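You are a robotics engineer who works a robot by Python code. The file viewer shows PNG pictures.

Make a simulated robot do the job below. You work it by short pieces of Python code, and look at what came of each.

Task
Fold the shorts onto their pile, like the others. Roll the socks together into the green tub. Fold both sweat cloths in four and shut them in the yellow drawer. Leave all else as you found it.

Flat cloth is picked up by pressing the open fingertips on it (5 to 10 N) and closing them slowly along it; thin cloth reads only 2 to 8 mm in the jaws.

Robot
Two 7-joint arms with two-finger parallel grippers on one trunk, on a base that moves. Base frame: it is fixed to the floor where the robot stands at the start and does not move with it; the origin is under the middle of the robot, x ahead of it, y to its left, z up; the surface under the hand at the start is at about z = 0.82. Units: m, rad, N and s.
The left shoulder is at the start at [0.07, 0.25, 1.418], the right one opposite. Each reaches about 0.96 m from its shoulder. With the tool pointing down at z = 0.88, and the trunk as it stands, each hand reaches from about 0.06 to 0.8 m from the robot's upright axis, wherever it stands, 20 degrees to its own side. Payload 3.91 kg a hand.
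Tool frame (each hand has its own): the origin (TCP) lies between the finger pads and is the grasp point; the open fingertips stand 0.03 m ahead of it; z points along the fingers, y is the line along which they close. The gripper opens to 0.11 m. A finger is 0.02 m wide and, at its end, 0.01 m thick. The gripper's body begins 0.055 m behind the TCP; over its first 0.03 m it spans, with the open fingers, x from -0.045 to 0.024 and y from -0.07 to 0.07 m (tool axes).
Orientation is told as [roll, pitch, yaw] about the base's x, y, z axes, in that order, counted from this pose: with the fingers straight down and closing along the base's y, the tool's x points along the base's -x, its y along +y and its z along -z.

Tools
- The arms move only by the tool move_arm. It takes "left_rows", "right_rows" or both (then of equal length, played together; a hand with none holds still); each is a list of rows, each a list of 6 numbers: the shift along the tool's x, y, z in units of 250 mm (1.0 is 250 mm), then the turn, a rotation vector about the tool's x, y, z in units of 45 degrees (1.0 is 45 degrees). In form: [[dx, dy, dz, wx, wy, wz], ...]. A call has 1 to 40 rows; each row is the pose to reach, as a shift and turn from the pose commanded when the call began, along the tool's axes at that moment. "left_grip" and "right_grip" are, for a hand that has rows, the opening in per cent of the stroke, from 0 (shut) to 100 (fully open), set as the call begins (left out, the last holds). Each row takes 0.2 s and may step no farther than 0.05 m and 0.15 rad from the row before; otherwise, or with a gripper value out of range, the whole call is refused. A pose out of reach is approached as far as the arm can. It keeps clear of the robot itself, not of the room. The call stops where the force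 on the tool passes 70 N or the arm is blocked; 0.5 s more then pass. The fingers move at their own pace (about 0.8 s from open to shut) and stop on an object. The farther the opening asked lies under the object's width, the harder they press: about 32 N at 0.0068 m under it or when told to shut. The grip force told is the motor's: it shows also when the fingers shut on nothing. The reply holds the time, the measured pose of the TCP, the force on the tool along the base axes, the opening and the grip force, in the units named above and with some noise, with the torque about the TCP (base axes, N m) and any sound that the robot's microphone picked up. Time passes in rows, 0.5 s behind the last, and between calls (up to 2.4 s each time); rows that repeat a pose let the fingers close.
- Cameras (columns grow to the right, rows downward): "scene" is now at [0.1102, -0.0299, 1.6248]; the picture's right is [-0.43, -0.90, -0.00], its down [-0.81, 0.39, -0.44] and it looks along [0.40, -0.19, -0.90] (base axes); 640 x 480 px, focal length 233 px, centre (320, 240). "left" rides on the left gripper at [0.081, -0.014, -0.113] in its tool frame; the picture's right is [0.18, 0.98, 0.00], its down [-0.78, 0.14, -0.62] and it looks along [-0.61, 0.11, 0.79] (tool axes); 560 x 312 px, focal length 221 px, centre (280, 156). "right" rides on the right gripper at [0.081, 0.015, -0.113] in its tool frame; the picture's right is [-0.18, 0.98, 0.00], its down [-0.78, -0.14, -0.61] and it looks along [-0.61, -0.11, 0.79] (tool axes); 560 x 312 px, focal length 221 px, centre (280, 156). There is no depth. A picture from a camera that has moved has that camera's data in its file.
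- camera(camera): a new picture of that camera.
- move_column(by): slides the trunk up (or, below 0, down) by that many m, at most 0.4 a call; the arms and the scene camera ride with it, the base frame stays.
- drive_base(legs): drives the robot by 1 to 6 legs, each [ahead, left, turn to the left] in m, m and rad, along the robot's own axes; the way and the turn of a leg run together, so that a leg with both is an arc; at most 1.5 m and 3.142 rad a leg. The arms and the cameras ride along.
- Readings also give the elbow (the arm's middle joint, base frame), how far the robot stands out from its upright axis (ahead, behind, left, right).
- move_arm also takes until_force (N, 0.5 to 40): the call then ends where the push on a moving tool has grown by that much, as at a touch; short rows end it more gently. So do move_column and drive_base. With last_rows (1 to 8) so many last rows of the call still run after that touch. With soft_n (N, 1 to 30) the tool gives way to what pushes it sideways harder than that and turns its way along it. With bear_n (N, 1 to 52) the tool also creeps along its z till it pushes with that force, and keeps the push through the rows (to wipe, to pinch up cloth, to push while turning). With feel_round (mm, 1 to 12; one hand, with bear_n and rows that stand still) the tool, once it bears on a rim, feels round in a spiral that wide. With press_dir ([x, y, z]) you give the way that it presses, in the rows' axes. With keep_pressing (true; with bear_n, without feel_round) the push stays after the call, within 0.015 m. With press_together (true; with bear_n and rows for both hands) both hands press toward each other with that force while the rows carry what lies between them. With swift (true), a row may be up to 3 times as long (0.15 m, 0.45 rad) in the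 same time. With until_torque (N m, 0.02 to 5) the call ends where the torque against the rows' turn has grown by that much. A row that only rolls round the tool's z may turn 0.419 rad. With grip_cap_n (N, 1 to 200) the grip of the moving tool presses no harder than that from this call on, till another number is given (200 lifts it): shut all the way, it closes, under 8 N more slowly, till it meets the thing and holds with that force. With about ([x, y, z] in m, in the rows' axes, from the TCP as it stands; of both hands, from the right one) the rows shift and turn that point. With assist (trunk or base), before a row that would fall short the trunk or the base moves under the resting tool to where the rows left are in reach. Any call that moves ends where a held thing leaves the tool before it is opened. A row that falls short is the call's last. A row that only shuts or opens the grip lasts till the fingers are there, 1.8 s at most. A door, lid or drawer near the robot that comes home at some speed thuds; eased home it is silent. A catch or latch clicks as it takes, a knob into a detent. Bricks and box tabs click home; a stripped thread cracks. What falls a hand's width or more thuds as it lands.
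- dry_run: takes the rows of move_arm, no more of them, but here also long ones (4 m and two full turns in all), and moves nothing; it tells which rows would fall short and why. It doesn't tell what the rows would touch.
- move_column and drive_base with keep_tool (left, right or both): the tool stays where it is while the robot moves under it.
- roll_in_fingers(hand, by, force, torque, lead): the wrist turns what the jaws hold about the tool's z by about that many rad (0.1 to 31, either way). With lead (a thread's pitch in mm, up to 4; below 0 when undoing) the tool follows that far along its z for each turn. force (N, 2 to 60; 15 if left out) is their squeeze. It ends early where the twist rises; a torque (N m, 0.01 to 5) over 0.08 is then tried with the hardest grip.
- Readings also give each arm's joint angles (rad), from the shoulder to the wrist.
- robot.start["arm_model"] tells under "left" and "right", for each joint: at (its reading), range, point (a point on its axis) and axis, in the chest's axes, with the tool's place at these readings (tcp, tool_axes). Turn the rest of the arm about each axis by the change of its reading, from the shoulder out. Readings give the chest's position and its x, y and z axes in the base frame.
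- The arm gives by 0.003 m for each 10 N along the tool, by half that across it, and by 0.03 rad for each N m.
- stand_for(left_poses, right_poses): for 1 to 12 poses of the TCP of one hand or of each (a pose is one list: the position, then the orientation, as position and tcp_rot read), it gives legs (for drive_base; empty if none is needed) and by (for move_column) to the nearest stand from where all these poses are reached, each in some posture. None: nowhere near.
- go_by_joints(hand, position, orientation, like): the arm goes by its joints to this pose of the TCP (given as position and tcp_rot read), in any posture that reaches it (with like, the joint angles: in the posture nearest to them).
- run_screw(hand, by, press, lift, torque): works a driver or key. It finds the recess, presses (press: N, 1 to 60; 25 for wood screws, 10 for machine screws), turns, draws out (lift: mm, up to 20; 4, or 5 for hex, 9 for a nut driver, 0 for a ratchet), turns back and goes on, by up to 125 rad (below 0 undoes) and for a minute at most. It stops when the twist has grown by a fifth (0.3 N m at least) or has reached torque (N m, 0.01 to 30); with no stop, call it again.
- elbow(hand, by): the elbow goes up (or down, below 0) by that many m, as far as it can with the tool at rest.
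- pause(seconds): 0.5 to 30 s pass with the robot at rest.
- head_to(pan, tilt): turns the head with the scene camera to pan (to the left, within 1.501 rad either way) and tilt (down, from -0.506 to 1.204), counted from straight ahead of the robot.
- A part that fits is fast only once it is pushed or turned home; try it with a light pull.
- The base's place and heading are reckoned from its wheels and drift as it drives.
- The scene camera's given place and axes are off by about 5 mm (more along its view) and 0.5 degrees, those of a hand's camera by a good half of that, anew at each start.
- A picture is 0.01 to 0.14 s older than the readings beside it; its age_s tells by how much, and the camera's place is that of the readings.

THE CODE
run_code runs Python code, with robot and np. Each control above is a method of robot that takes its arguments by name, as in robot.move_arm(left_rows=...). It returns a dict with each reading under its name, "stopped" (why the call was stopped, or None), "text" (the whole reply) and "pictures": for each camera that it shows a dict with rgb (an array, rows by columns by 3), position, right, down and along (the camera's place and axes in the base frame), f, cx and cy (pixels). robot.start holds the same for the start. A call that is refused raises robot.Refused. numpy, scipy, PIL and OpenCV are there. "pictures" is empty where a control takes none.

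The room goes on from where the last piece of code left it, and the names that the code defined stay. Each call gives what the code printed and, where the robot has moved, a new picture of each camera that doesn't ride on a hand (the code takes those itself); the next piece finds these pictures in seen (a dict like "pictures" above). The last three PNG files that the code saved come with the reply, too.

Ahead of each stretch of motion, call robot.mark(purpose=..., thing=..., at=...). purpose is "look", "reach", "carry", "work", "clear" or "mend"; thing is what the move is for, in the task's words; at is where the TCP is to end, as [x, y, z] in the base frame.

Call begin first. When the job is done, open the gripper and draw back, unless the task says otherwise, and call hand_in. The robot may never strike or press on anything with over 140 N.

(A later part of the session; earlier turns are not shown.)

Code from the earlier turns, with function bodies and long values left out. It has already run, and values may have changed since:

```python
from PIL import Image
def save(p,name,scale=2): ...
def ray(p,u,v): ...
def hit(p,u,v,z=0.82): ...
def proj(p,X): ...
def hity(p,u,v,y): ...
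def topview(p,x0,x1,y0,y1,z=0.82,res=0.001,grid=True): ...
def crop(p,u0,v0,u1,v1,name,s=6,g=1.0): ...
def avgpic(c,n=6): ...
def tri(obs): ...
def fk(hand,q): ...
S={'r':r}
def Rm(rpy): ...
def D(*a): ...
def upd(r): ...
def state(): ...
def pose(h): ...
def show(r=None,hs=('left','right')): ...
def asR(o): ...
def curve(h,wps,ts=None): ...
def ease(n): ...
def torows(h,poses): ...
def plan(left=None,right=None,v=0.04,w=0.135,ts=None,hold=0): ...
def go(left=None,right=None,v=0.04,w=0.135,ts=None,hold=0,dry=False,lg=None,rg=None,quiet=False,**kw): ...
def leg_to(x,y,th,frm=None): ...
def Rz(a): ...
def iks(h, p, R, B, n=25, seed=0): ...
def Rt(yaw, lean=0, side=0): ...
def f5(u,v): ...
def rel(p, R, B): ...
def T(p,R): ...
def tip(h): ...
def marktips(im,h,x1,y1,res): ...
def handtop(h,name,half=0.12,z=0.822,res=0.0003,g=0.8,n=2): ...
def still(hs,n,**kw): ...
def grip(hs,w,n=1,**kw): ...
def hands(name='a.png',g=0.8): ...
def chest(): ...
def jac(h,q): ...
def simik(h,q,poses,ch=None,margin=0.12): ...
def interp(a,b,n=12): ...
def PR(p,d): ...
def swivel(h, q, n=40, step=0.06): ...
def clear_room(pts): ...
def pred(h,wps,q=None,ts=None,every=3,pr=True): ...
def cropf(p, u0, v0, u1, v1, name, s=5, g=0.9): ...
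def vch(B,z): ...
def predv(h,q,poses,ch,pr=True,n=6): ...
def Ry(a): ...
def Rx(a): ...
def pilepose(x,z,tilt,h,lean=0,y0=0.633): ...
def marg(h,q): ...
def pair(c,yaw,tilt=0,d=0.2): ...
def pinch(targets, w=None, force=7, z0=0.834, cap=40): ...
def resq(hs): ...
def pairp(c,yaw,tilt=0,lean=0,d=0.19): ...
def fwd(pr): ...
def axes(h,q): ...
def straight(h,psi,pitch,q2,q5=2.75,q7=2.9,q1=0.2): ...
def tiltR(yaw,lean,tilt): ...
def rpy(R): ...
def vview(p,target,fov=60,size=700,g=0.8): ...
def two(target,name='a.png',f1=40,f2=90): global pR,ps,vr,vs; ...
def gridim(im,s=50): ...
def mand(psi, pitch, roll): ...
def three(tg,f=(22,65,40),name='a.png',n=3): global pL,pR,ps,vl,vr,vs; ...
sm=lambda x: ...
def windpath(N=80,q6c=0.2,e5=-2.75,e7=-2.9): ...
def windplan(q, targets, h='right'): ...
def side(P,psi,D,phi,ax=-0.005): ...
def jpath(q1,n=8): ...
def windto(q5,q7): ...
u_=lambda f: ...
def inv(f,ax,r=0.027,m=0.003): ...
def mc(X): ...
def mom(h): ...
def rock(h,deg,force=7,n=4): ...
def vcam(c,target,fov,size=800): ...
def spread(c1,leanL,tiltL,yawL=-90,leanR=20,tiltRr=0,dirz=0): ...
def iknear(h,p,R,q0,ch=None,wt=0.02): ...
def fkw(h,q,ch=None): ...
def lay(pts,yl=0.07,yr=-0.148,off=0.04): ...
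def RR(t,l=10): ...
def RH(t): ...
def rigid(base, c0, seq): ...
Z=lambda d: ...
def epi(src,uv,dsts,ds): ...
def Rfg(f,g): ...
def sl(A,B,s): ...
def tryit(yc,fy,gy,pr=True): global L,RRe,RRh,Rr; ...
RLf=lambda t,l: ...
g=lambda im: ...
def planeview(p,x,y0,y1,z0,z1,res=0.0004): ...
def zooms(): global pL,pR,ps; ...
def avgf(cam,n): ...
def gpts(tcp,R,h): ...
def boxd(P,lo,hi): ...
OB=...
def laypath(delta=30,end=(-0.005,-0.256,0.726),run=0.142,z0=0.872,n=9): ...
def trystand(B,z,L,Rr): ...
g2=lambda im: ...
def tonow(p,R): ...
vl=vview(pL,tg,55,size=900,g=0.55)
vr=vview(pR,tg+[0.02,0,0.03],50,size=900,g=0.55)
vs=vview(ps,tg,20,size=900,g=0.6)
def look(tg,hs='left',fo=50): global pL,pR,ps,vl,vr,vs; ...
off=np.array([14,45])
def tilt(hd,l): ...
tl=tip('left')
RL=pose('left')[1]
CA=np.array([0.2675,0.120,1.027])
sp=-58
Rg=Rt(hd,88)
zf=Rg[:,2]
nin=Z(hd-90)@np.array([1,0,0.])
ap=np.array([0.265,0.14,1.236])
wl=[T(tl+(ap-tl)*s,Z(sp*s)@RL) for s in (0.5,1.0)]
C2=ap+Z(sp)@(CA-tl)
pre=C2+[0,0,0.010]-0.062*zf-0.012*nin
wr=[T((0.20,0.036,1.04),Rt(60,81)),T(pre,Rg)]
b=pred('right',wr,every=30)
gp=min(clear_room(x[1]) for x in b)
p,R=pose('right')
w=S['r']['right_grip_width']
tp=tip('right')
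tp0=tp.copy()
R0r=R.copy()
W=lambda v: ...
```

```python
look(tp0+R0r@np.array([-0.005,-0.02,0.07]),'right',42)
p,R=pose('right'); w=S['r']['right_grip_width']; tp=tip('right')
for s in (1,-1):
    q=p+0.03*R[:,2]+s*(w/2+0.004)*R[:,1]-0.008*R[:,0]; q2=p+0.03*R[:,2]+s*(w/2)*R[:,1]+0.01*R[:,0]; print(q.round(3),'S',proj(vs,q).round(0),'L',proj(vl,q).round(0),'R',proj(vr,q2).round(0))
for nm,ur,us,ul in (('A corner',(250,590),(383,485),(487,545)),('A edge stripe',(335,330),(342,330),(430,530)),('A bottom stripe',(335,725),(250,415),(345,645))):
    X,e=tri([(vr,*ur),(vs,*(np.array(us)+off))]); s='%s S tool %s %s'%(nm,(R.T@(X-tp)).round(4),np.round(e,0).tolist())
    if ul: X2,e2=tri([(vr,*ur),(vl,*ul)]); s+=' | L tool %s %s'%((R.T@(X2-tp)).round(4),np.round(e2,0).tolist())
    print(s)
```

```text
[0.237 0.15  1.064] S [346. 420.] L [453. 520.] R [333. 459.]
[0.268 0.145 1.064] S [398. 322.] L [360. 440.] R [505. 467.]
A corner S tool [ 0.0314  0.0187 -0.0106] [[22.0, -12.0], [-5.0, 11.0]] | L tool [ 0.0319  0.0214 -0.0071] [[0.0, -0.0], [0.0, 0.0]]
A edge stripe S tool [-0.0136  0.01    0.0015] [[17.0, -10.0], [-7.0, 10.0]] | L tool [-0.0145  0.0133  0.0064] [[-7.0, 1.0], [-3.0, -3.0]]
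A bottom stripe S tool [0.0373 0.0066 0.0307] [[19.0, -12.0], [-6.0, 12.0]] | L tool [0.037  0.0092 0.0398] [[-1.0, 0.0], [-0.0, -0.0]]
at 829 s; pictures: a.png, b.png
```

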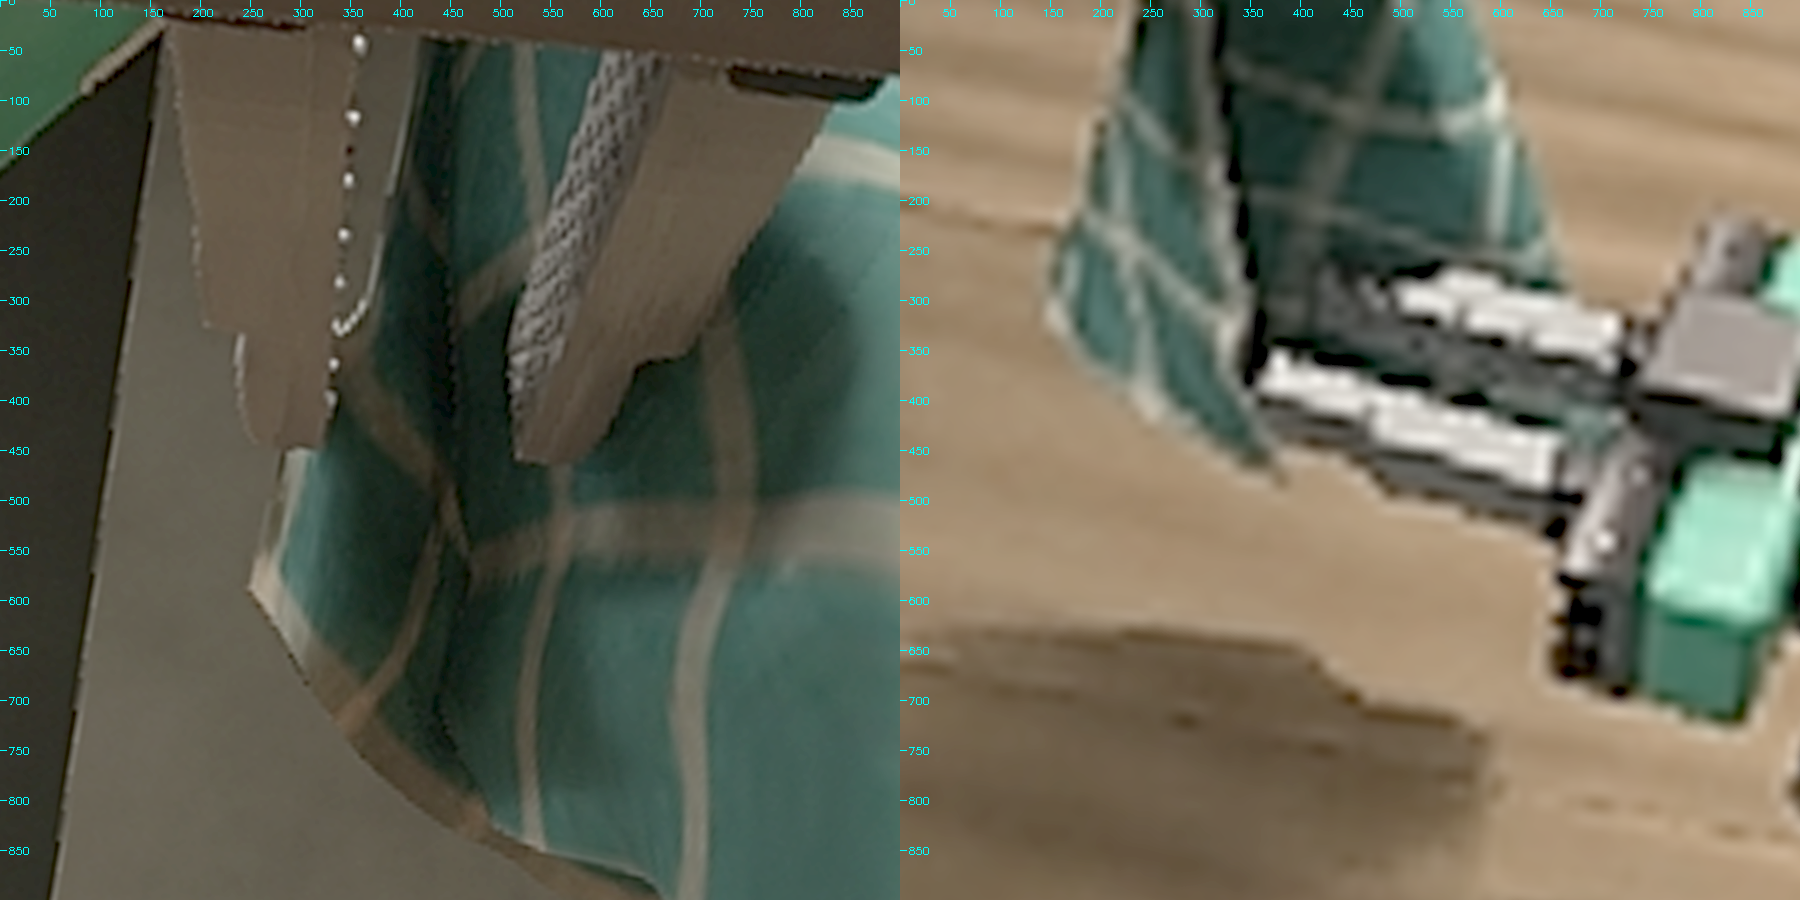

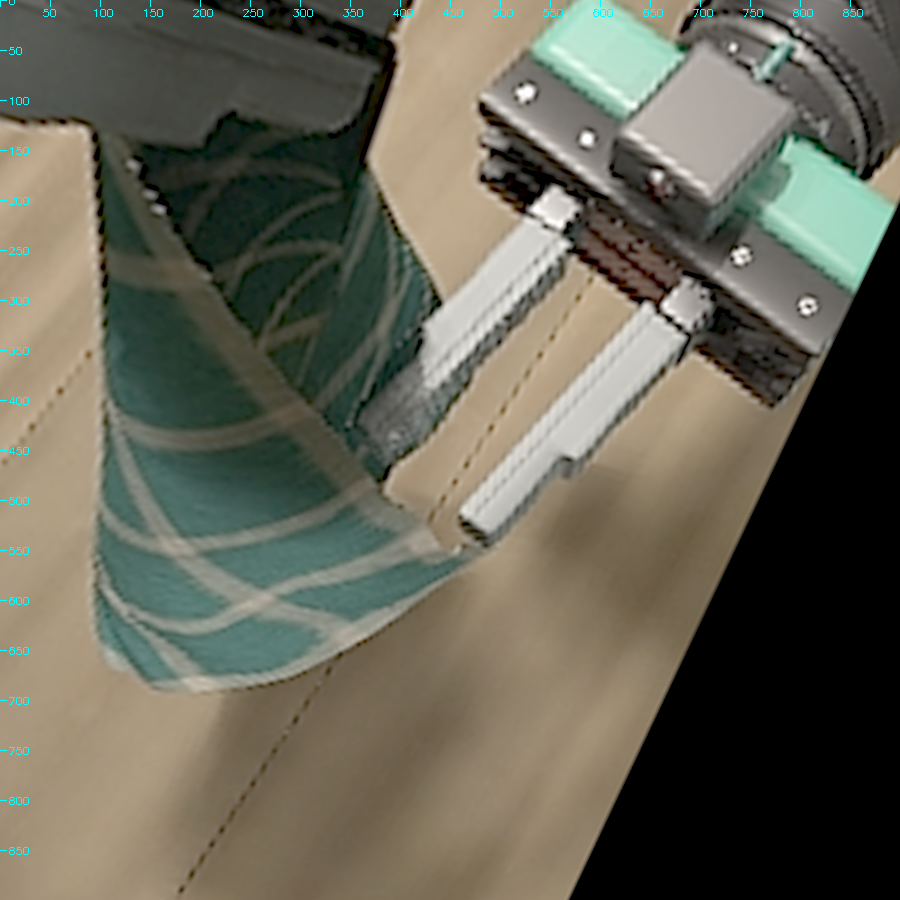

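```python
W=lambda v:T(tp+R@np.array(v),R)
robot.mark(purpose='reach',thing='teal sweat cloth, second corner',at=[float(x) for x in W((0.021,0.011,0.005))[0]])
r=go(right=[W((0.0,0.008,-0.005)),W((0.004,0.012,-0.005)),W((0.014,0.013,-0.002)),W((0.021,0.012,0.003))],v=0.006,rg=0.047)
_=avgpic('scene',4)
look(tp+R@np.array([0.025,0.012,0.0]),'right',42)
```

```text
t 830.8 stopped None base [-0.3327, 0.0283, -0.016] chest z 1.444 out [0.676, 0.29, 0.525, 0.45]
  right [0.2359, 0.122, 1.0364] [ -1.1 -87.9  81.1] F [0.1, -0.1, 0.1] w 0.0472 gf 0.1 elb [0.0015, -0.3518, 1.1788] q [0.791, 0.363, -1.454, 1.314, -0.054, 0.48, 0.869]
  ["right joints allow a turn about the tool's z of: [2.793, -4.538]", 'stops so far: 5']
at 832 s; pictures: scene, a.png, b.png
```

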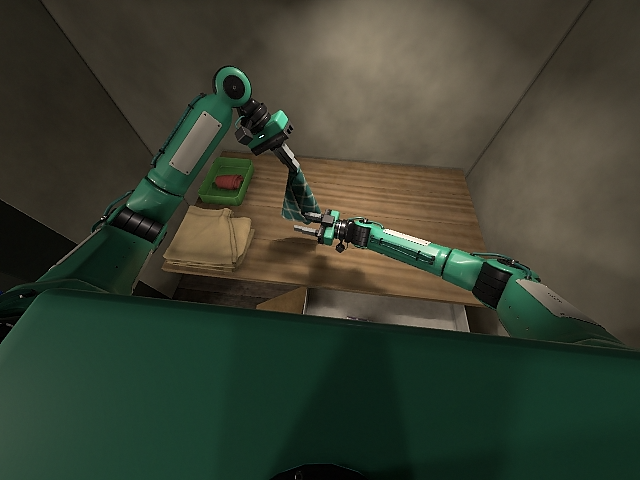

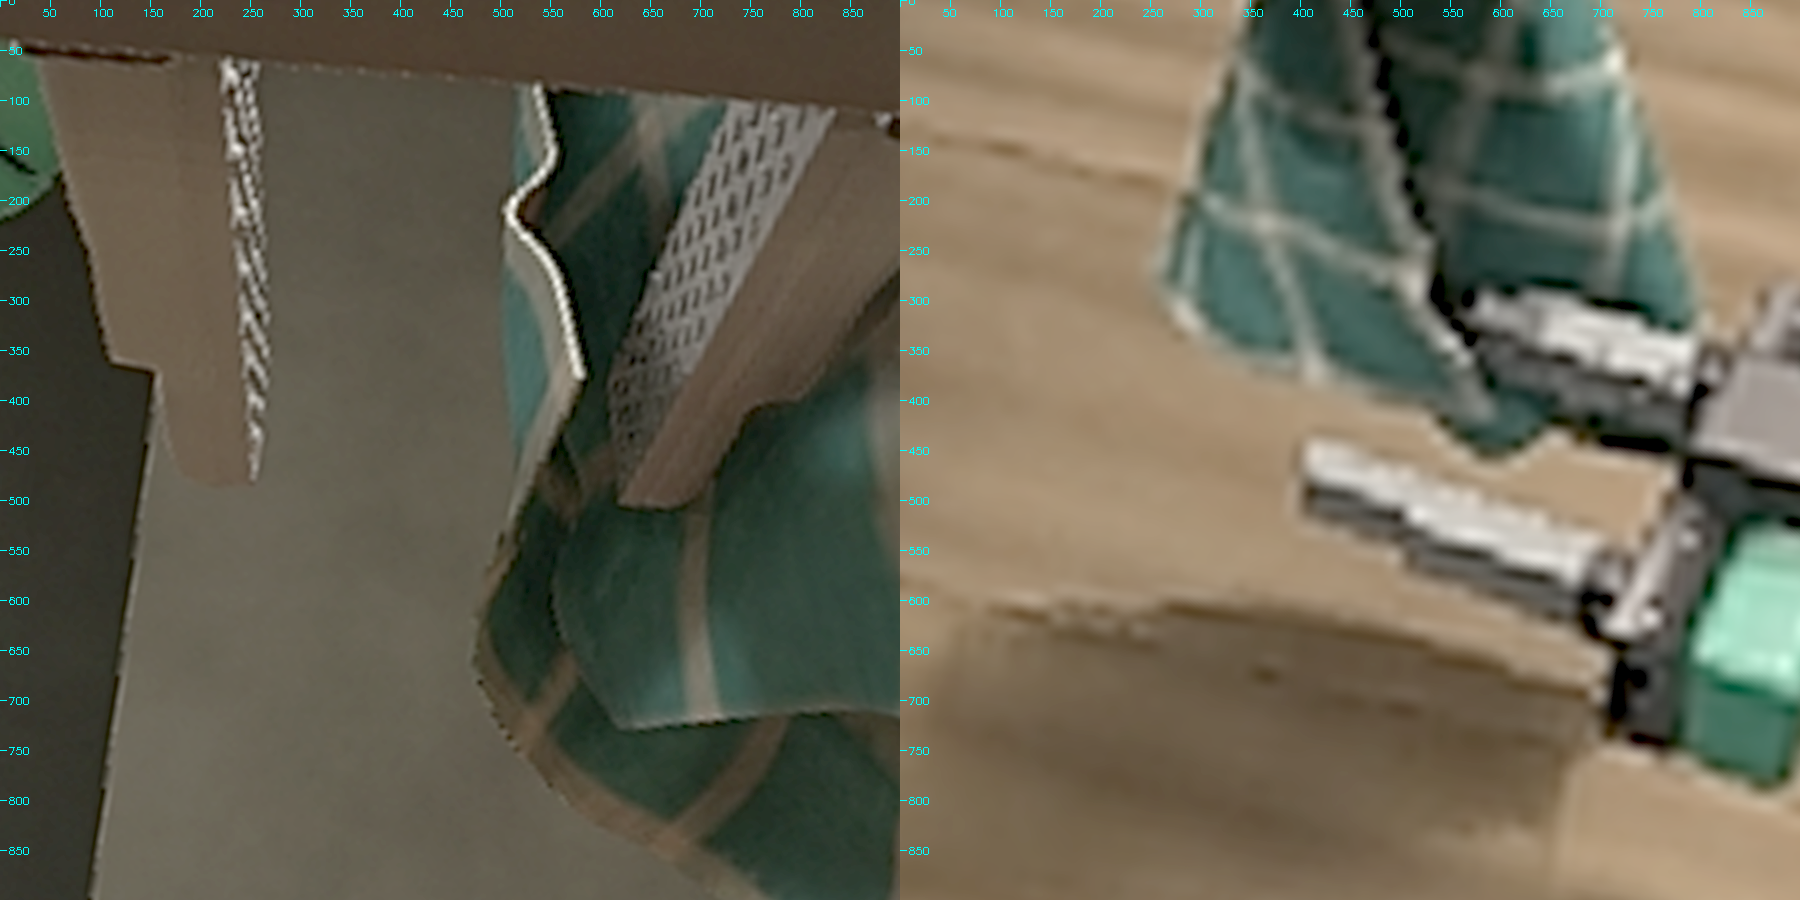

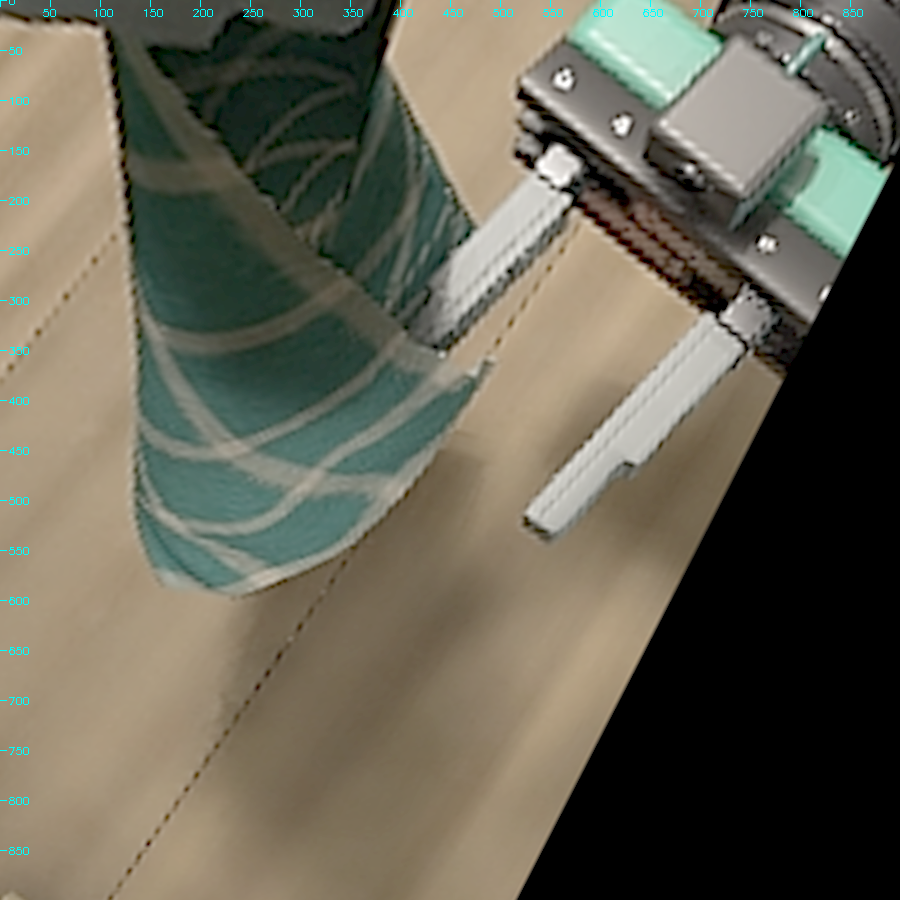

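```python
p,R=pose('right'); tp=tip('right')
X,e=tri([(vr,583,378),(vl,490,358)]); X2,e2=tri([(vr,583,378),(vs,*(np.array([600,418])+off))]); c_=R.T@((X+X2)/2-tp); print(R.T@(X-tp),e,R.T@(X2-tp),e2)
X3,e3=tri([(vr,505,545),(vl,410,490)]); print(R.T@(X3-tp),e3)
d=np.array([c_[0]-0.007,c_[1]+0.003,c_[2]+0.023]); print(d)
if np.abs(d).max()<0.022:
    robot.mark(purpose='reach',thing='teal sweat cloth, second corner',at=[float(x) for x in T(tp+R@d,R)[0]])
    r=go(right=[T(tp+R@d,R)],v=0.006,rg=0.016,quiet=True)
    r=grip(('right',),0,n=1,grip_cap_n=200); show(r,['right'])
    look(tip('right'),'right',42)
```

```text
[ 0.0102 -0.0116 -0.0316] [array([-6.8,  2.7]), array([-1.2, -2.7])] [ 0.0115 -0.0137 -0.0379] [array([ 24.4, -16.1]), array([-9.5,  8.9])]
[ 0.0131 -0.006   0.0112] [array([-25.7,   5.8]), array([ -7.4, -11.2])]
[ 0.0038 -0.0097 -0.0117]
t 834.2 stopped None base [-0.3327, 0.0283, -0.016] chest z 1.444 out [0.676, 0.29, 0.525, 0.455]
  right [0.2438, 0.1087, 1.0328] [  2.5 -87.9  77.4] F [0.1, 0.1, 0.0] w 0.0018 gf 31.9 elb [0.0011, -0.3552, 1.1822] q [0.798, 0.377, -1.456, 1.295, -0.052, 0.511, 0.876]
  ["right joints allow a turn about the tool's z of: [2.793, -4.538]", 'stops so far: 5']
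at 835 s; pictures: scene, a.png, b.png
```

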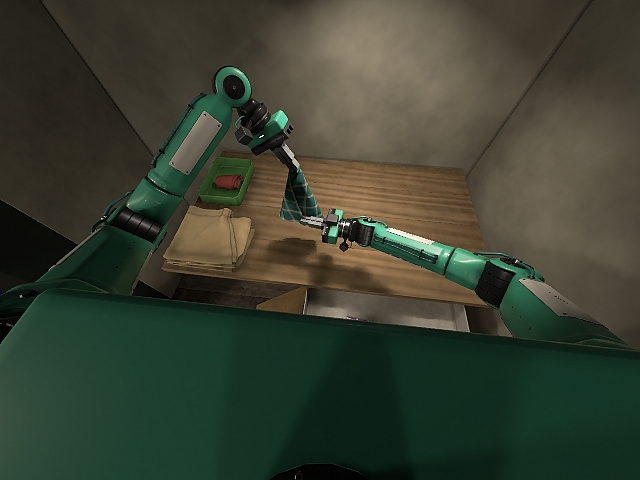

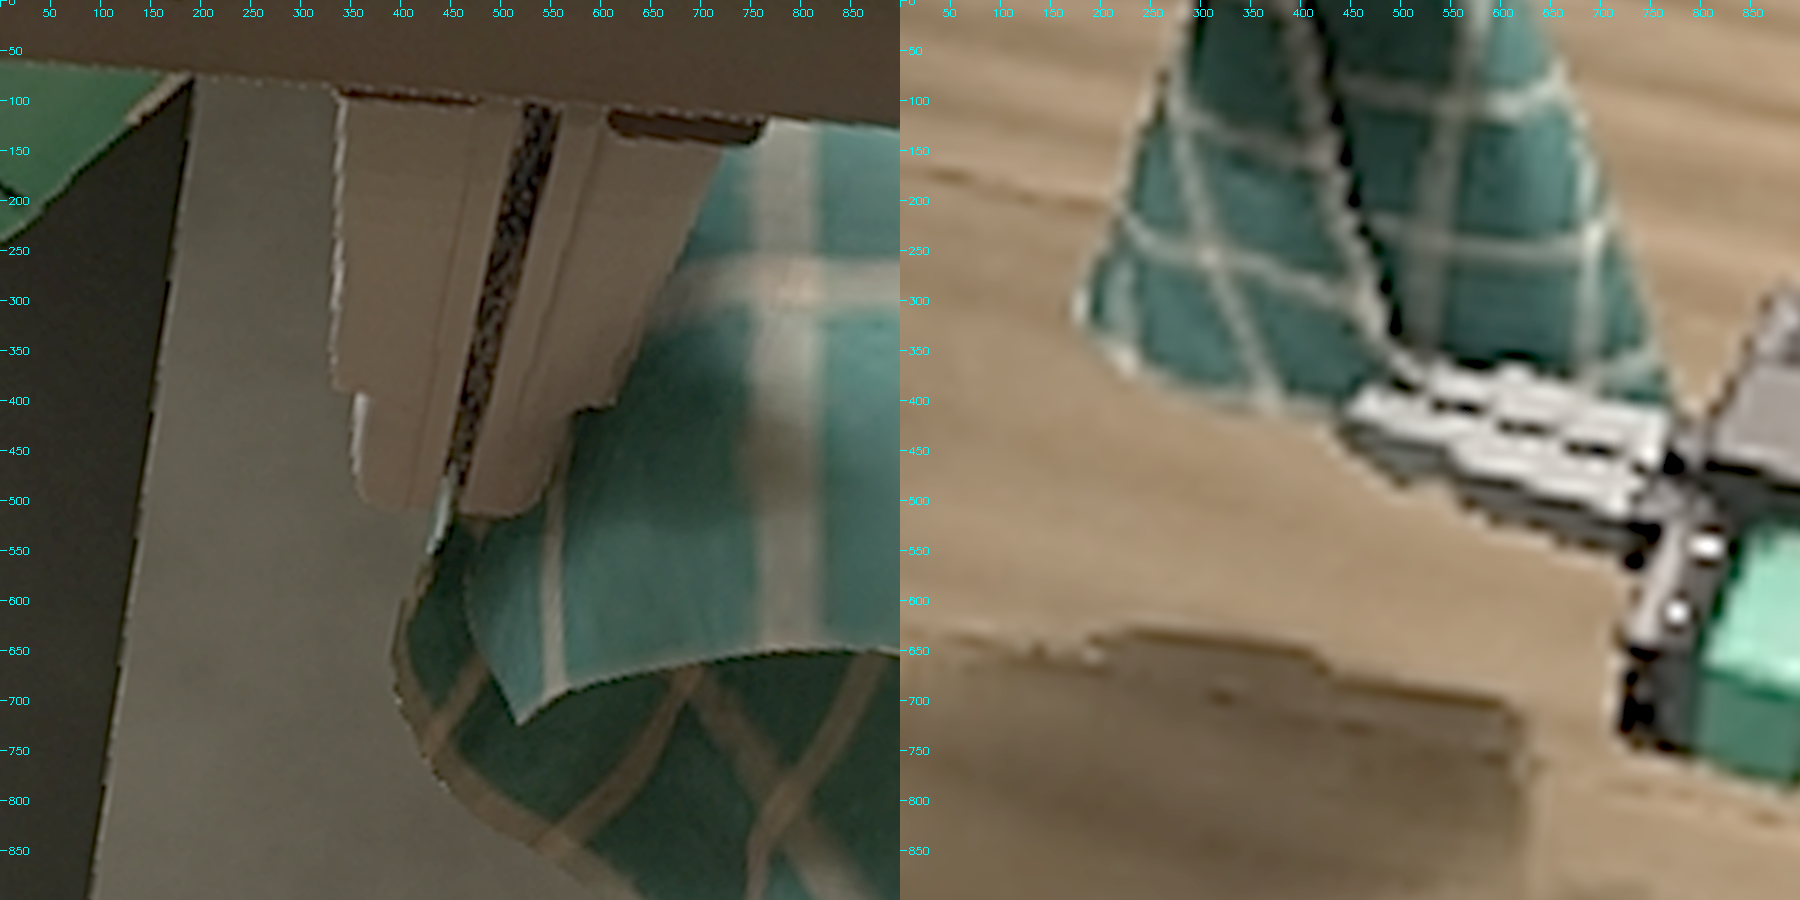

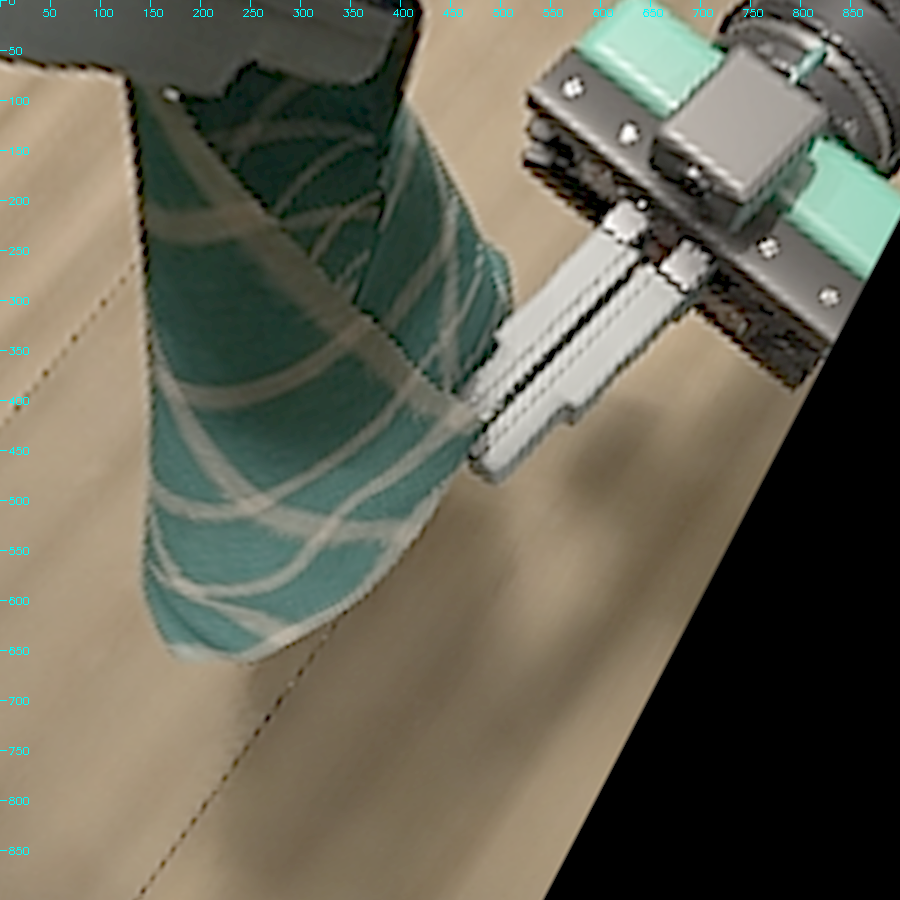

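```python
qL=np.array(S['r']['left_joint angles']); print(qL)
for lean in (45,60):
  for nm,pt in (('spread',(0.20,0.2,1.10)),('far',(0.27,0.2,0.94)),('end',(0.14,0.2,0.845))):
    for seed in ([0.3,0.3,-0.6,1.6,2.3,0.5,2.3],[0.6,0.8,-1.2,1.6,2.3,-0.5,2.3]):
        P=T(pt,Ry(-lean)@Rt(-90,15)); q,e=iknear('left',P[0],P[1],seed); print(lean,nm,q.round(2),round(e,4),fkw('left',q)[2][3].round(2))
Lw=[T((0.265,0.16,1.21),tilt(-60,46)@Rt(45,0)),T((0.26,0.17,1.18),tilt(-40,60)@Rt(105,0)),T((0.25,0.18,1.15),tilt(-30,66)@Rt(165,0)),T((0.23,0.19,1.13),tilt(-24,64)@Rt(222,0)),T((0.21,0.2,1.11),Ry(-58)@Rt(-90,15))]
o=pred('left',Lw,every=4)
```

```text
[ 0.899  0.52  -0.614  1.684  1.473 -1.752  0.801]
45 spread [ 0.35  0.9  -1.1   2.27  2.84  1.04  2.98] 0.092 [-0.16  0.58  1.2 ]
45 spread [ 0.35  0.9  -1.1   2.27  2.84  1.04  2.98] 0.092 [-0.16  0.58  1.2 ]
45 far [ 0.36  0.72 -1.09  1.76  2.84  0.69  2.98] 0.0618 [-0.14  0.53  1.15]
45 far [ 0.36  0.72 -1.09  1.76  2.84  0.69  2.98] 0.0618 [-0.14  0.53  1.15]
45 end [ 0.14  0.75 -1.08  1.79  2.84  0.66  2.97] 0.0 [-0.2   0.54  1.14]
45 end [ 0.14  0.75 -1.08  1.79  2.84  0.66  2.97] 0.0 [-0.2   0.54  1.14]
60 spread [ 0.4   0.94 -1.11  2.26  2.84  0.96  2.98] 0.0212 [-0.15  0.59  1.22]
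60 spread [ 0.4   0.94 -1.11  2.26  2.84  0.96  2.98] 0.0212 [-0.15  0.59  1.22]
60 far [ 0.21  0.65 -0.86  1.75  2.84  0.57  2.78] 0.0 [-0.17  0.51  1.13]
60 far [ 0.23  0.67 -0.89  1.75  2.83  0.58  2.81] 0.0 [-0.17  0.51  1.13]
60 end [-0.29  0.41 -0.48  1.71  2.55  0.29  2.62] 0.0 [-0.34  0.43  1.08]
60 end [-0.25  0.46 -0.55  1.71  2.45  0.33  2.79] 0.0 [-0.33  0.45  1.09]
   left [0.267 0.161 1.257] q [ 0.88  0.53 -0.6   1.71  1.46 -1.72  0.85] elb [0.02 0.47 1.23] gap 0.849 err 0.000 0.000
   left [0.258 0.174 1.24 ] q [ 0.67  0.6  -0.48  1.91  1.29 -1.47  1.31] elb [-0.03  0.49  1.19] gap 0.877 err 0.000 0.000
   left [0.25  0.181 1.221] q [ 0.46  0.58 -0.37  2.04  1.06 -1.29  1.78] elb [-0.09  0.49  1.15] gap 0.883 err 0.000 0.000
   left [0.243 0.185 1.201] q [ 0.26  0.46 -0.25  2.13  0.82 -1.18  2.22] elb [-0.14  0.45  1.1 ] gap 0.878 err 0.000 0.000
   left [0.235 0.189 1.182] q [ 0.11  0.27 -0.12  2.16  0.66 -1.15  2.59] elb [-0.2   0.38  1.06] gap 0.871 err 0.000 0.000
   left [0.227 0.193 1.164] q [ 0.01  0.01  0.01  2.18  0.54 -1.15  2.88] elb [-0.24  0.28  1.04] gap 0.804 err 0.000 0.000
   left [0.217 0.197 1.152] q [ 0.01 -0.4   0.26  2.21  0.43 -1.29  3.  ] elb [-0.24  0.13  1.07] gap 0.649 err 0.002 0.009
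   left [0.203 0.202 1.141] q [ 0.12 -0.4   0.49  2.27  0.27 -1.44  3.  ] elb [-0.2   0.13  1.08] gap 0.648 err 0.108 0.531
   left [0.187 0.207 1.127] q [ 0.42 -0.4   0.74  2.44 -0.17 -1.6   3.  ] elb [-0.1   0.13  1.11] gap 0.648 err 0.271 1.007
   left [0.185 0.208 1.125] q [ 0.47 -0.4   0.76  2.49 -0.27 -1.62  3.  ] elb [-0.08  0.13  1.12] gap 0.648 err 0.298 1.063
at 835 s; pictures: none, as the robot has not moved
```

```python
def scan(h,P,q5c,pr=True):
    out=[]
    for q2 in (0.2,0.45,0.7):
        seed=np.array([0.1,q2,-0.9*q2-0.1,1.9,q5c,0.4,2.4]); q,e=iknear(h,P[0],P[1],seed); out.append((q,e))
    return out
for lean,inw in ((75,15),(85,15),(80,25)):
  for nm,pt in (('spread',(0.24,0.2,1.10)),('far',(0.29,0.2,0.94)),('end',(0.15,0.2,0.845))):
    P=T(pt,Ry(-lean)@Rt(-90,inw))
    print(lean,inw,nm,[(q[[1,4,5,6]].round(2).tolist(),round(float(e),3)) for q,e in scan('left',P,2.3)])
```

```text
75 15 spread [([0.58, 2.84, 0.62, 2.44], 0.0), ([0.62, 2.8, 0.64, 2.53], 0.0), ([0.68, 2.74, 0.67, 2.65], 0.0)]
75 15 far [([0.34, 2.54, 0.2, 2.56], 0.0), ([0.35, 2.49, 0.21, 2.63], 0.0), ([0.37, 2.43, 0.22, 2.71], 0.0)]
75 15 end [([0.05, 2.41, -0.2, 2.34], 0.0), ([0.06, 2.45, -0.2, 2.3], 0.0), ([0.07, 2.48, -0.19, 2.27], 0.0)]
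85 15 spread [([0.46, 2.58, 0.38, 2.5], 0.0), ([0.49, 2.51, 0.41, 2.6], 0.0), ([0.54, 2.44, 0.44, 2.71], 0.0)]
85 15 far [([0.09, 2.39, -0.14, 2.4], 0.0), ([0.1, 2.42, -0.14, 2.37], 0.0), ([0.1, 2.45, -0.14, 2.35], 0.0)]
85 15 end [([-0.06, 2.51, -0.49, 2.09], 0.0), ([-0.03, 2.58, -0.48, 2.04], 0.0), ([-0.01, 2.65, -0.46, 2.0], 0.0)]
80 25 spread [([0.7, 2.8, 0.35, 2.57], 0.0), ([0.73, 2.74, 0.36, 2.66], 0.0), ([0.75, 2.68, 0.38, 2.74], 0.0)]
80 25 far [([0.37, 2.5, -0.08, 2.62], 0.0), ([0.38, 2.52, -0.08, 2.6], 0.0), ([0.38, 2.54, -0.08, 2.58], 0.0)]
80 25 end [([0.16, 2.49, -0.4, 2.32], 0.0), ([0.19, 2.56, -0.39, 2.27], 0.0), ([0.21, 2.63, -0.38, 2.23], 0.0)]
at 835 s; pictures: none, as the robot has not moved
```

```python
RLs=Ry(-78)@Rt(-90,15); RRs=Ry(-70)@Rt(90,12)
P=T((0.27,0.20,1.11),RLs); qD,e=iknear('left',P[0],P[1],[0.1,0.5,-0.55,1.9,2.4,0.4,2.5]); print(qD.round(2),e)
tl,tr=tip('left'),tip('right'); RR0=pose('right')[1]; print(np.linalg.norm(tl-tr))
qs=[]
for s in np.linspace(0,1,9)[1:]:
    q=qL+(qD-qL)*s; q[4]=qL[4]+(qD[4]-qL[4])*s**3; q[6]=qL[6]+(qD[6]-qL[6])*min(1,s*1.25); q[5]=qL[5]+(qD[5]-qL[5])*(1-(1-s)**1.3); qs.append(q)
L=[];Rr=[]; c0=(tl+tr)/2; e0=(tl-tr)/np.linalg.norm(tl-tr); c1=np.array([0.27,0.092,1.11])
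for k,q in enumerate(qs):
    s=(k+1)/8; pq,Rq,_=fkw('left',q); u=min(1,s*1.3)
    e=e0*np.sin((1-u)*1.52)+np.array([0,1,0])*np.sin(u*1.52); e/=np.linalg.norm(e); c=c0+(c1-c0)*s; d=0.2-0.02*np.sin(np.pi*s)+0.014*s**3
    L.append(T(c+d/2*e,Rq if k<7 else RLs)); Rr.append(T(c-d/2*e,sl(RR0,RRs,s)))
    print((pq+0.03*Rq[:,2]).round(3),(c+d/2*e).round(3),(c-d/2*e).round(3),'f',Rq[:,2].round(2),'exit',(-Rq[:,0]).round(2))
a=pred('left',L,every=4); b=pred('right',Rr,every=6)
go(left=L,right=Rr,dry=True)
```

```text
[ 0.07  0.62 -0.58  2.06  2.76  0.6   2.57] 4.7173070567656266e-08
0.20366807716148708
[0.287 0.096 1.233] [0.266 0.16  1.223] [0.251 0.109 1.038] f [ 0.09 -0.76 -0.64] exit [ 0.97  0.21 -0.12]
[0.303 0.068 1.244] [0.267 0.174 1.208] [0.254 0.082 1.047] f [ 0.26 -0.88 -0.4 ] exit [ 0.84  0.41 -0.36]
[0.312 0.062 1.263] [0.267 0.186 1.189] [0.257 0.058 1.06 ] f [ 0.41 -0.9  -0.14] exit [ 0.64  0.39 -0.66]
[0.316 0.077 1.28 ] [0.267 0.194 1.168] [0.26  0.038 1.075] f [ 0.55 -0.83  0.1 ] exit [ 0.4   0.15 -0.91]
[0.316 0.11  1.284] [0.267 0.199 1.145] [0.263 0.021 1.093] f [ 0.69 -0.68  0.26] exit [ 0.12 -0.26 -0.96]
[0.316 0.154 1.26 ] [0.267 0.2   1.119] [0.266 0.008 1.112] f [ 0.83 -0.47  0.28] exit [-0.15 -0.69 -0.71]
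[0.307 0.193 1.2  ] [0.268 0.199 1.113] [ 0.268 -0.003  1.113] f [ 0.95 -0.29  0.12] exit [-0.24 -0.91 -0.33]
[0.27 0.2  1.11] [0.27  0.199 1.11 ] [ 0.27  -0.015  1.11 ] f [ 0.94 -0.26 -0.2 ] exit [-0.25 -0.97  0.05]
   left [0.267 0.162 1.257] q [ 0.87  0.53 -0.59  1.7   1.48 -1.72  0.83] elb [0.02 0.47 1.23] gap 0.854 err 0.000 0.000
   left [0.262 0.189 1.235] q [ 0.58  0.59 -0.36  1.81  1.52 -1.4   1.05] elb [-0.06  0.49  1.17] gap 0.924 err 0.000 0.000
   left [0.257 0.207 1.208] q [ 0.31  0.53 -0.17  1.84  1.61 -1.14  1.21] elb [-0.13  0.48  1.12] gap 0.960 err 0.000 0.000
   left [0.252 0.217 1.178] q [ 0.12  0.38 -0.04  1.81  1.75 -0.96  1.35] elb [-0.19  0.43  1.08] gap 0.944 err 0.000 0.000
   left [0.248 0.219 1.149] q [ 0.    0.23  0.03  1.77  1.89 -0.83  1.52] elb [-0.24  0.37  1.05] gap 0.889 err 0.000 0.000
   left [0.244 0.217 1.122] q [-0.08  0.1   0.05  1.76  2.01 -0.68  1.77] elb [-0.27  0.32  1.05] gap 0.844 err 0.000 0.000
   left [0.241 0.211 1.11 ] q [-0.15  0.08 -0.04  1.83  2.02 -0.37  2.19] elb [-0.3   0.31  1.05] gap 0.840 err 0.000 0.000
   left [0.24  0.207 1.111] q [-0.03  0.51 -0.49  1.98  2.35  0.38  2.61] elb [-0.25  0.47  1.09] gap 0.838 err 0.000 0.000
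   left [0.242 0.207 1.116] q [ 0.09  0.63 -0.6   2.06  2.74  0.61  2.61] elb [-0.21  0.51  1.12] gap 0.836 err 0.000 0.000
   right [0.244 0.099 1.036] q [ 0.81  0.41 -1.46  1.34 -0.07  0.45  0.86] elb [ 0.   -0.37  1.19] gap 0.159 err 0.000 0.000
   right [0.242 0.015 1.089] q [ 1.09  0.65 -1.74  1.86 -0.19 -0.42  0.7 ] elb [ 0.02 -0.45  1.29] gap 0.089 err 0.000 0.000
   right [ 0.242 -0.019  1.122] q [ 1.22  0.53 -1.93  2.   -0.24 -1.25  0.36] elb [ 0.06 -0.41  1.32] gap 0.143 err 0.000 0.000
   right [ 0.242 -0.021  1.12 ] q [ 1.22  0.52 -1.94  2.   -0.26 -1.3   0.34] elb [ 0.07 -0.41  1.31] gap 0.148 err 0.000 0.000
32 rows: every row is in reach
at 835 s; pictures: scene
```

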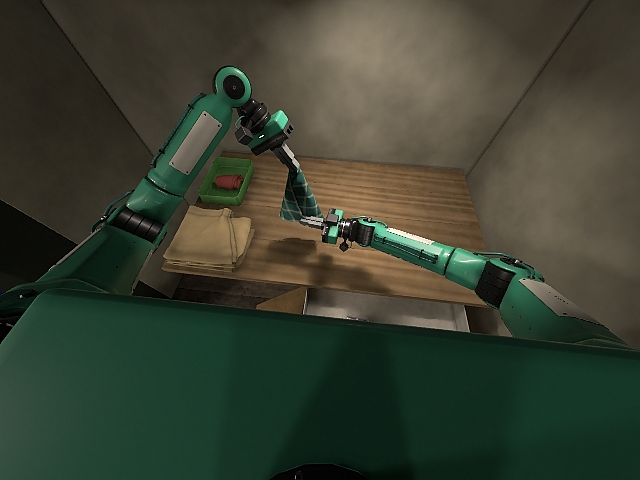

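```python
L[-1]=T((0.27,0.195,1.11),RLs); Rr[-1]=T((0.27,-0.007,1.11),RRs)
robot.mark(purpose='work',thing='teal sweat cloth, spread between both hands',at=[float(x) for x in L[-1][0]])
r=go(left=L,right=Rr,v=0.025,w=0.135)
_=avgpic('scene',5)
pL=avgpic('left',2); pR=avgpic('right',2); ps=avgpic('scene',6)
vs=vview(ps,np.array([0.27,0.09,1.01]),26,size=900,g=0.6); Image.fromarray(gridim(vs['rgb'])).save('a.png')
Image.fromarray(np.hstack([g(pL['rgb']),g(pR['rgb'])])).resize((1680,468)).save('b.png')
```

```text
t 841.8 stopped None base [-0.3327, 0.0283, -0.016] chest z 1.4432 out [0.61, 0.29, 0.559, 0.501]
  left [0.2413, 0.2041, 1.1168] [  78.4   -2.9 -104.7] F [0.7, 0.1, 0.1] w 0.0017 gf 31.8 elb [-0.2128, 0.5002, 1.1165] q [0.087, 0.625, -0.602, 2.059, 2.738, 0.614, 2.602]
  right [0.2426, -0.0128, 1.1208] [-70.7  -4.1 101.1] F [-1.7, 0.4, -0.2] w 0.0018 gf 31.8 elb [0.0613, -0.4009, 1.3083] q [1.201, 0.499, -1.911, 1.99, -0.257, -1.314, 0.321]
  ["left joints allow a turn about the tool's z of: [6.283, -0.524]", "right joints allow a turn about the tool's z of: [4.363, -4.014]", 'stops so far: 5']
at 843 s; pictures: scene, a.png, b.png
```

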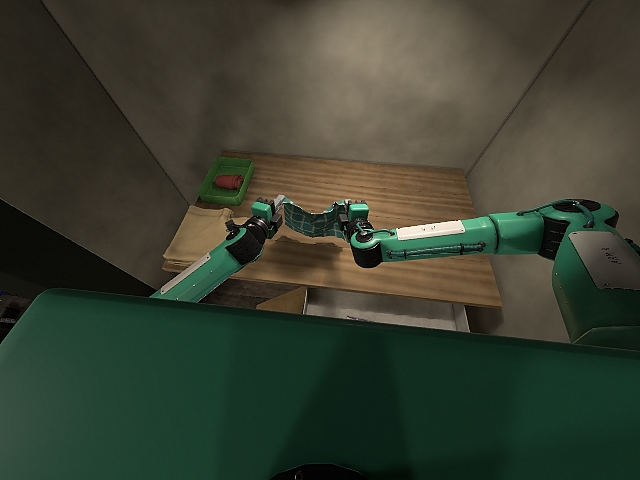

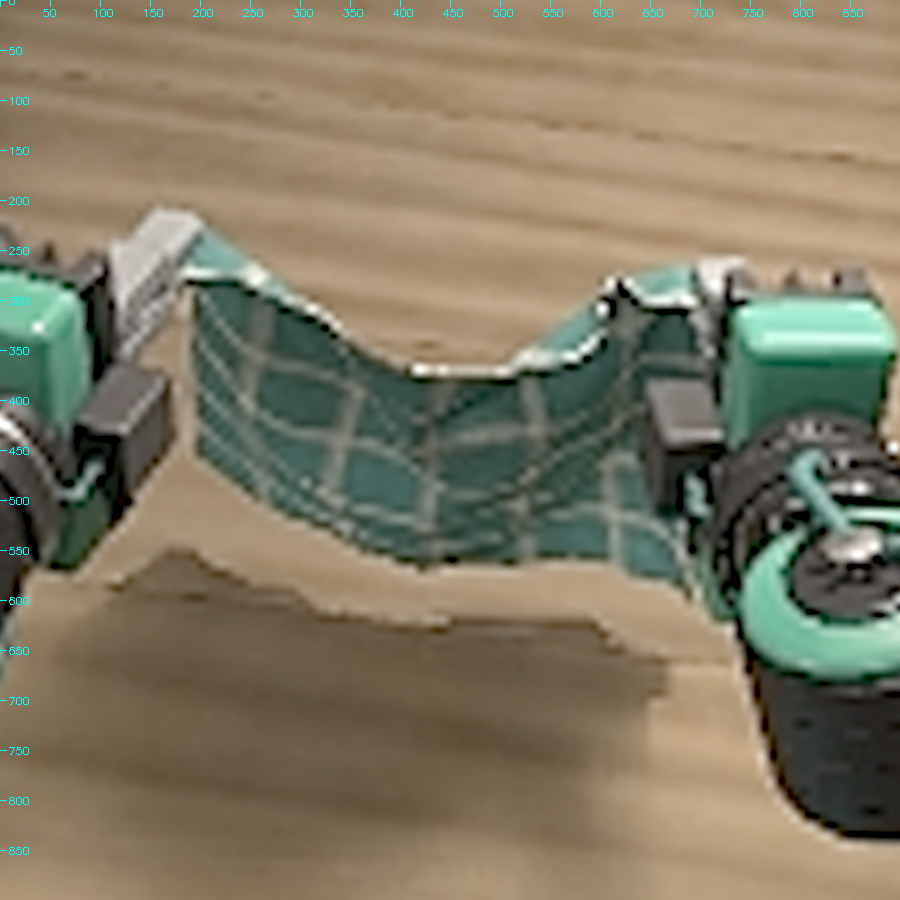

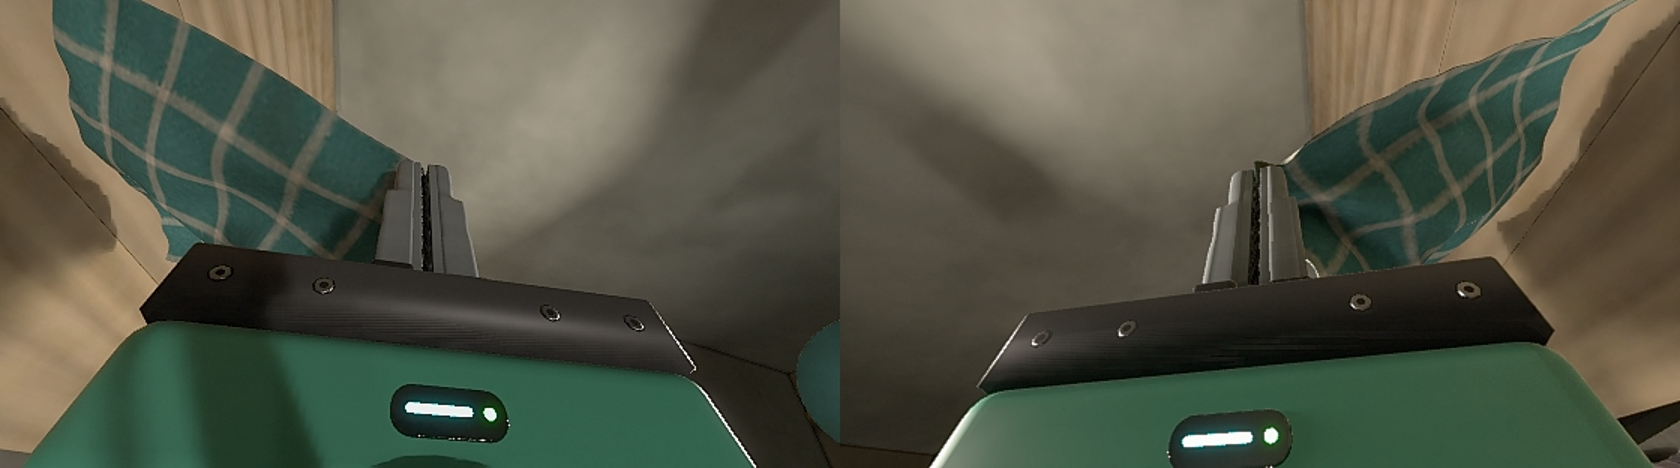

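```python
B0=np.array(S['r']['robot x, y, heading']); back=0.10
B1=B0-[back*np.cos(B0[2]),back*np.sin(B0[2]),0]; ch=vch(B1,1.4432); sh=np.r_[(B1-B0)[:2],0]
yl,yr=0.206,-0.020
pts=[(0.148,1.08,82),(0.178,1.033,80),(0.236,0.987,77),(0.298,0.938,74),(0.267,0.926,73),(0.224,0.905,72),(0.193,0.875,72),(0.179,0.847,72)]
L=[T((x,yl,z),Ry(-t)@Rt(-90,14)) for x,z,t in pts]; Rr=[T((x,yr,z),Ry(-68)@Rt(90,12)) for x,z,t in pts]
for h,wp in (('left',L),('right',Rr)):
    P=pose(h); predv(h,S['r'][h+'_joint angles'],[(P[0]+sh,P[1])]+wp,ch)
    print([round(boxd(gpts(*w,h),*OB['table']),3) for w in wp])
```

```text
left [0.119 0.213 1.084] q [-0.07  0.54 -0.5   2.01  2.51  0.46  2.68] elb [-0.36  0.48  1.09] mingap 0.836 err 0.000 0.000
   left [0.149 0.213 1.038] q [-0.02  0.48 -0.5   1.84  2.49  0.38  2.7 ] elb [-0.35  0.46  1.08] mingap 0.839 err 0.000 0.000
   left [0.208 0.213 0.994] q [ 0.12  0.43 -0.54  1.6   2.52  0.31  2.71] elb [-0.3   0.44  1.08] mingap 0.839 err 0.000 0.000
   left [0.27  0.213 0.946] q [ 0.27  0.33 -0.55  1.3   2.52  0.19  2.73] elb [-0.24  0.4   1.08] mingap 0.839 err 0.000 0.000
   left [0.239 0.213 0.935] q [ 0.2   0.35 -0.54  1.37  2.51  0.21  2.73] elb [-0.27  0.41  1.07] mingap 0.839 err 0.000 0.000
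   left [0.196 0.213 0.914] q [ 0.09  0.34 -0.49  1.43  2.46  0.2   2.72] elb [-0.31  0.4   1.07] mingap 0.839 err 0.000 0.000
   left [0.165 0.213 0.884] q [-0.01  0.25 -0.37  1.41  2.35  0.09  2.71] elb [-0.34  0.37  1.05] mingap 0.839 err 0.000 0.000
   left [0.151 0.213 0.856] q [-0.05  0.16 -0.26  1.34  2.27 -0.02  2.66] elb [-0.36  0.34  1.05] mingap 0.839 err 0.000 0.000
[np.float64(0.204), np.float64(0.158), np.float64(0.116), np.float64(0.072), np.float64(0.061), np.float64(0.042), np.float64(0.012), np.float64(0.013)]
   right [ 0.121 -0.026  1.091] q [ 1.16  0.53 -1.94  1.99 -0.29 -1.29  0.35] elb [-0.05 -0.41  1.3 ] mingap 0.105 err 0.000 0.000
   right [ 0.151 -0.026  1.044] q [ 1.11  0.49 -1.96  1.82 -0.34 -1.19  0.41] elb [-0.05 -0.4   1.28] mingap 0.107 err 0.000 0.000
   right [ 0.209 -0.026  0.998] q [ 1.08  0.42 -1.95  1.57 -0.37 -1.02  0.49] elb [-0.04 -0.37  1.26] mingap 0.123 err 0.000 0.000
   right [ 0.271 -0.026  0.949] q [ 1.04  0.3  -1.94  1.24 -0.44 -0.83  0.6 ] elb [-0.04 -0.33  1.24] mingap 0.152 err 0.000 0.000
   right [ 0.24  -0.026  0.937] q [ 1.    0.33 -1.95  1.3  -0.47 -0.9   0.6 ] elb [-0.05 -0.34  1.23] mingap 0.180 err 0.000 0.000
   right [ 0.197 -0.026  0.916] q [ 0.95  0.34 -1.97  1.36 -0.52 -0.98  0.62] elb [-0.06 -0.34  1.22] mingap 0.173 err 0.000 0.000
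   right [ 0.166 -0.026  0.886] q [ 0.89  0.33 -1.99  1.35 -0.59 -1.01  0.66] elb [-0.08 -0.34  1.2 ] mingap 0.173 err 0.000 0.000
   right [ 0.152 -0.026  0.858] q [ 0.84  0.31 -2.    1.28 -0.64 -1.02  0.71] elb [-0.09 -0.33  1.18] mingap 0.178 err 0.000 0.000
[np.float64(0.229), np.float64(0.178), np.float64(0.131), np.float64(0.082), np.float64(0.07), np.float64(0.049), np.float64(0.02), np.float64(0.017)]
at 843 s; pictures: none, as the robot has not moved
```

```python
robot.mark(purpose='work',thing='teal sweat cloth, first fold',at=[0.262,0.213,0.946])
r=upd(robot.drive_base(legs=[[-back,0,0]])); print(r['stopped'],r['robot x, y, heading'],tip('left').round(3),tip('right').round(3))
pts=[(0.145,1.083,82),(0.172,1.033,80),(0.228,0.987,77),(0.29,0.938,74)]
L=[T((x,yl,z),Ry(-t)@Rt(-90,14)) for x,z,t in pts]; Rr=[T((x,yr,z),Ry(-68)@Rt(90,12)) for x,z,t in pts]
d=go(left=L,right=Rr,v=0.02,dry=True)
if 'every row' in d['text']:
    r=go(left=L,right=Rr,v=0.018)
    ps=avgpic('scene',6); pR=avgpic('right',2); pL=avgpic('left',2)
    vs=vview(ps,np.array([0.22,0.09,0.85]),24,size=900,g=0.6); Image.fromarray(gridim(vs['rgb'])).save('a.png')
    Image.fromarray(np.hstack([topview(p,0.07,0.35,-0.07,0.26,z=0.822,res=0.0006) for p in (ps,pL,pR)])).save('b.png')
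    Image.fromarray(np.hstack([g(pL['rgb']),g(pR['rgb'])])).resize((1680,468)).save('c.png')
```

```text
None [-0.436, 0.0329, -0.017] [0.168 0.196 1.111] [ 0.167 -0.007  1.11 ]
15 rows: every row is in reach
t 849.1 stopped None base [-0.4357, 0.0329, -0.017] chest z 1.4439 out [0.734, 0.29, 0.456, 0.44]
  left [0.262, 0.2154, 0.9456] [  74.6   -3.9 -103.6] F [-1.2, -0.1, -0.3] w 0.0017 gf 31.9 elb [-0.2537, 0.4017, 1.0813] q [0.244, 0.339, -0.529, 1.332, 2.538, 0.182, 2.698]
  right [0.2628, -0.0248, 0.9493] [-68.5  -4.5 100.9] F [-1.1, 1.0, -0.1] w 0.0018 gf 32.1 elb [-0.0467, -0.3346, 1.2423] q [1.031, 0.314, -1.932, 1.274, -0.44, -0.866, 0.585]
  ["left joints allow a turn about the tool's z of: [6.283, -0.698]", "right joints allow a turn about the tool's z of: [4.363, -4.014]", 'stops so far: 5']
at 849 s; pictures: scene, a.png, b.png, c.png
```

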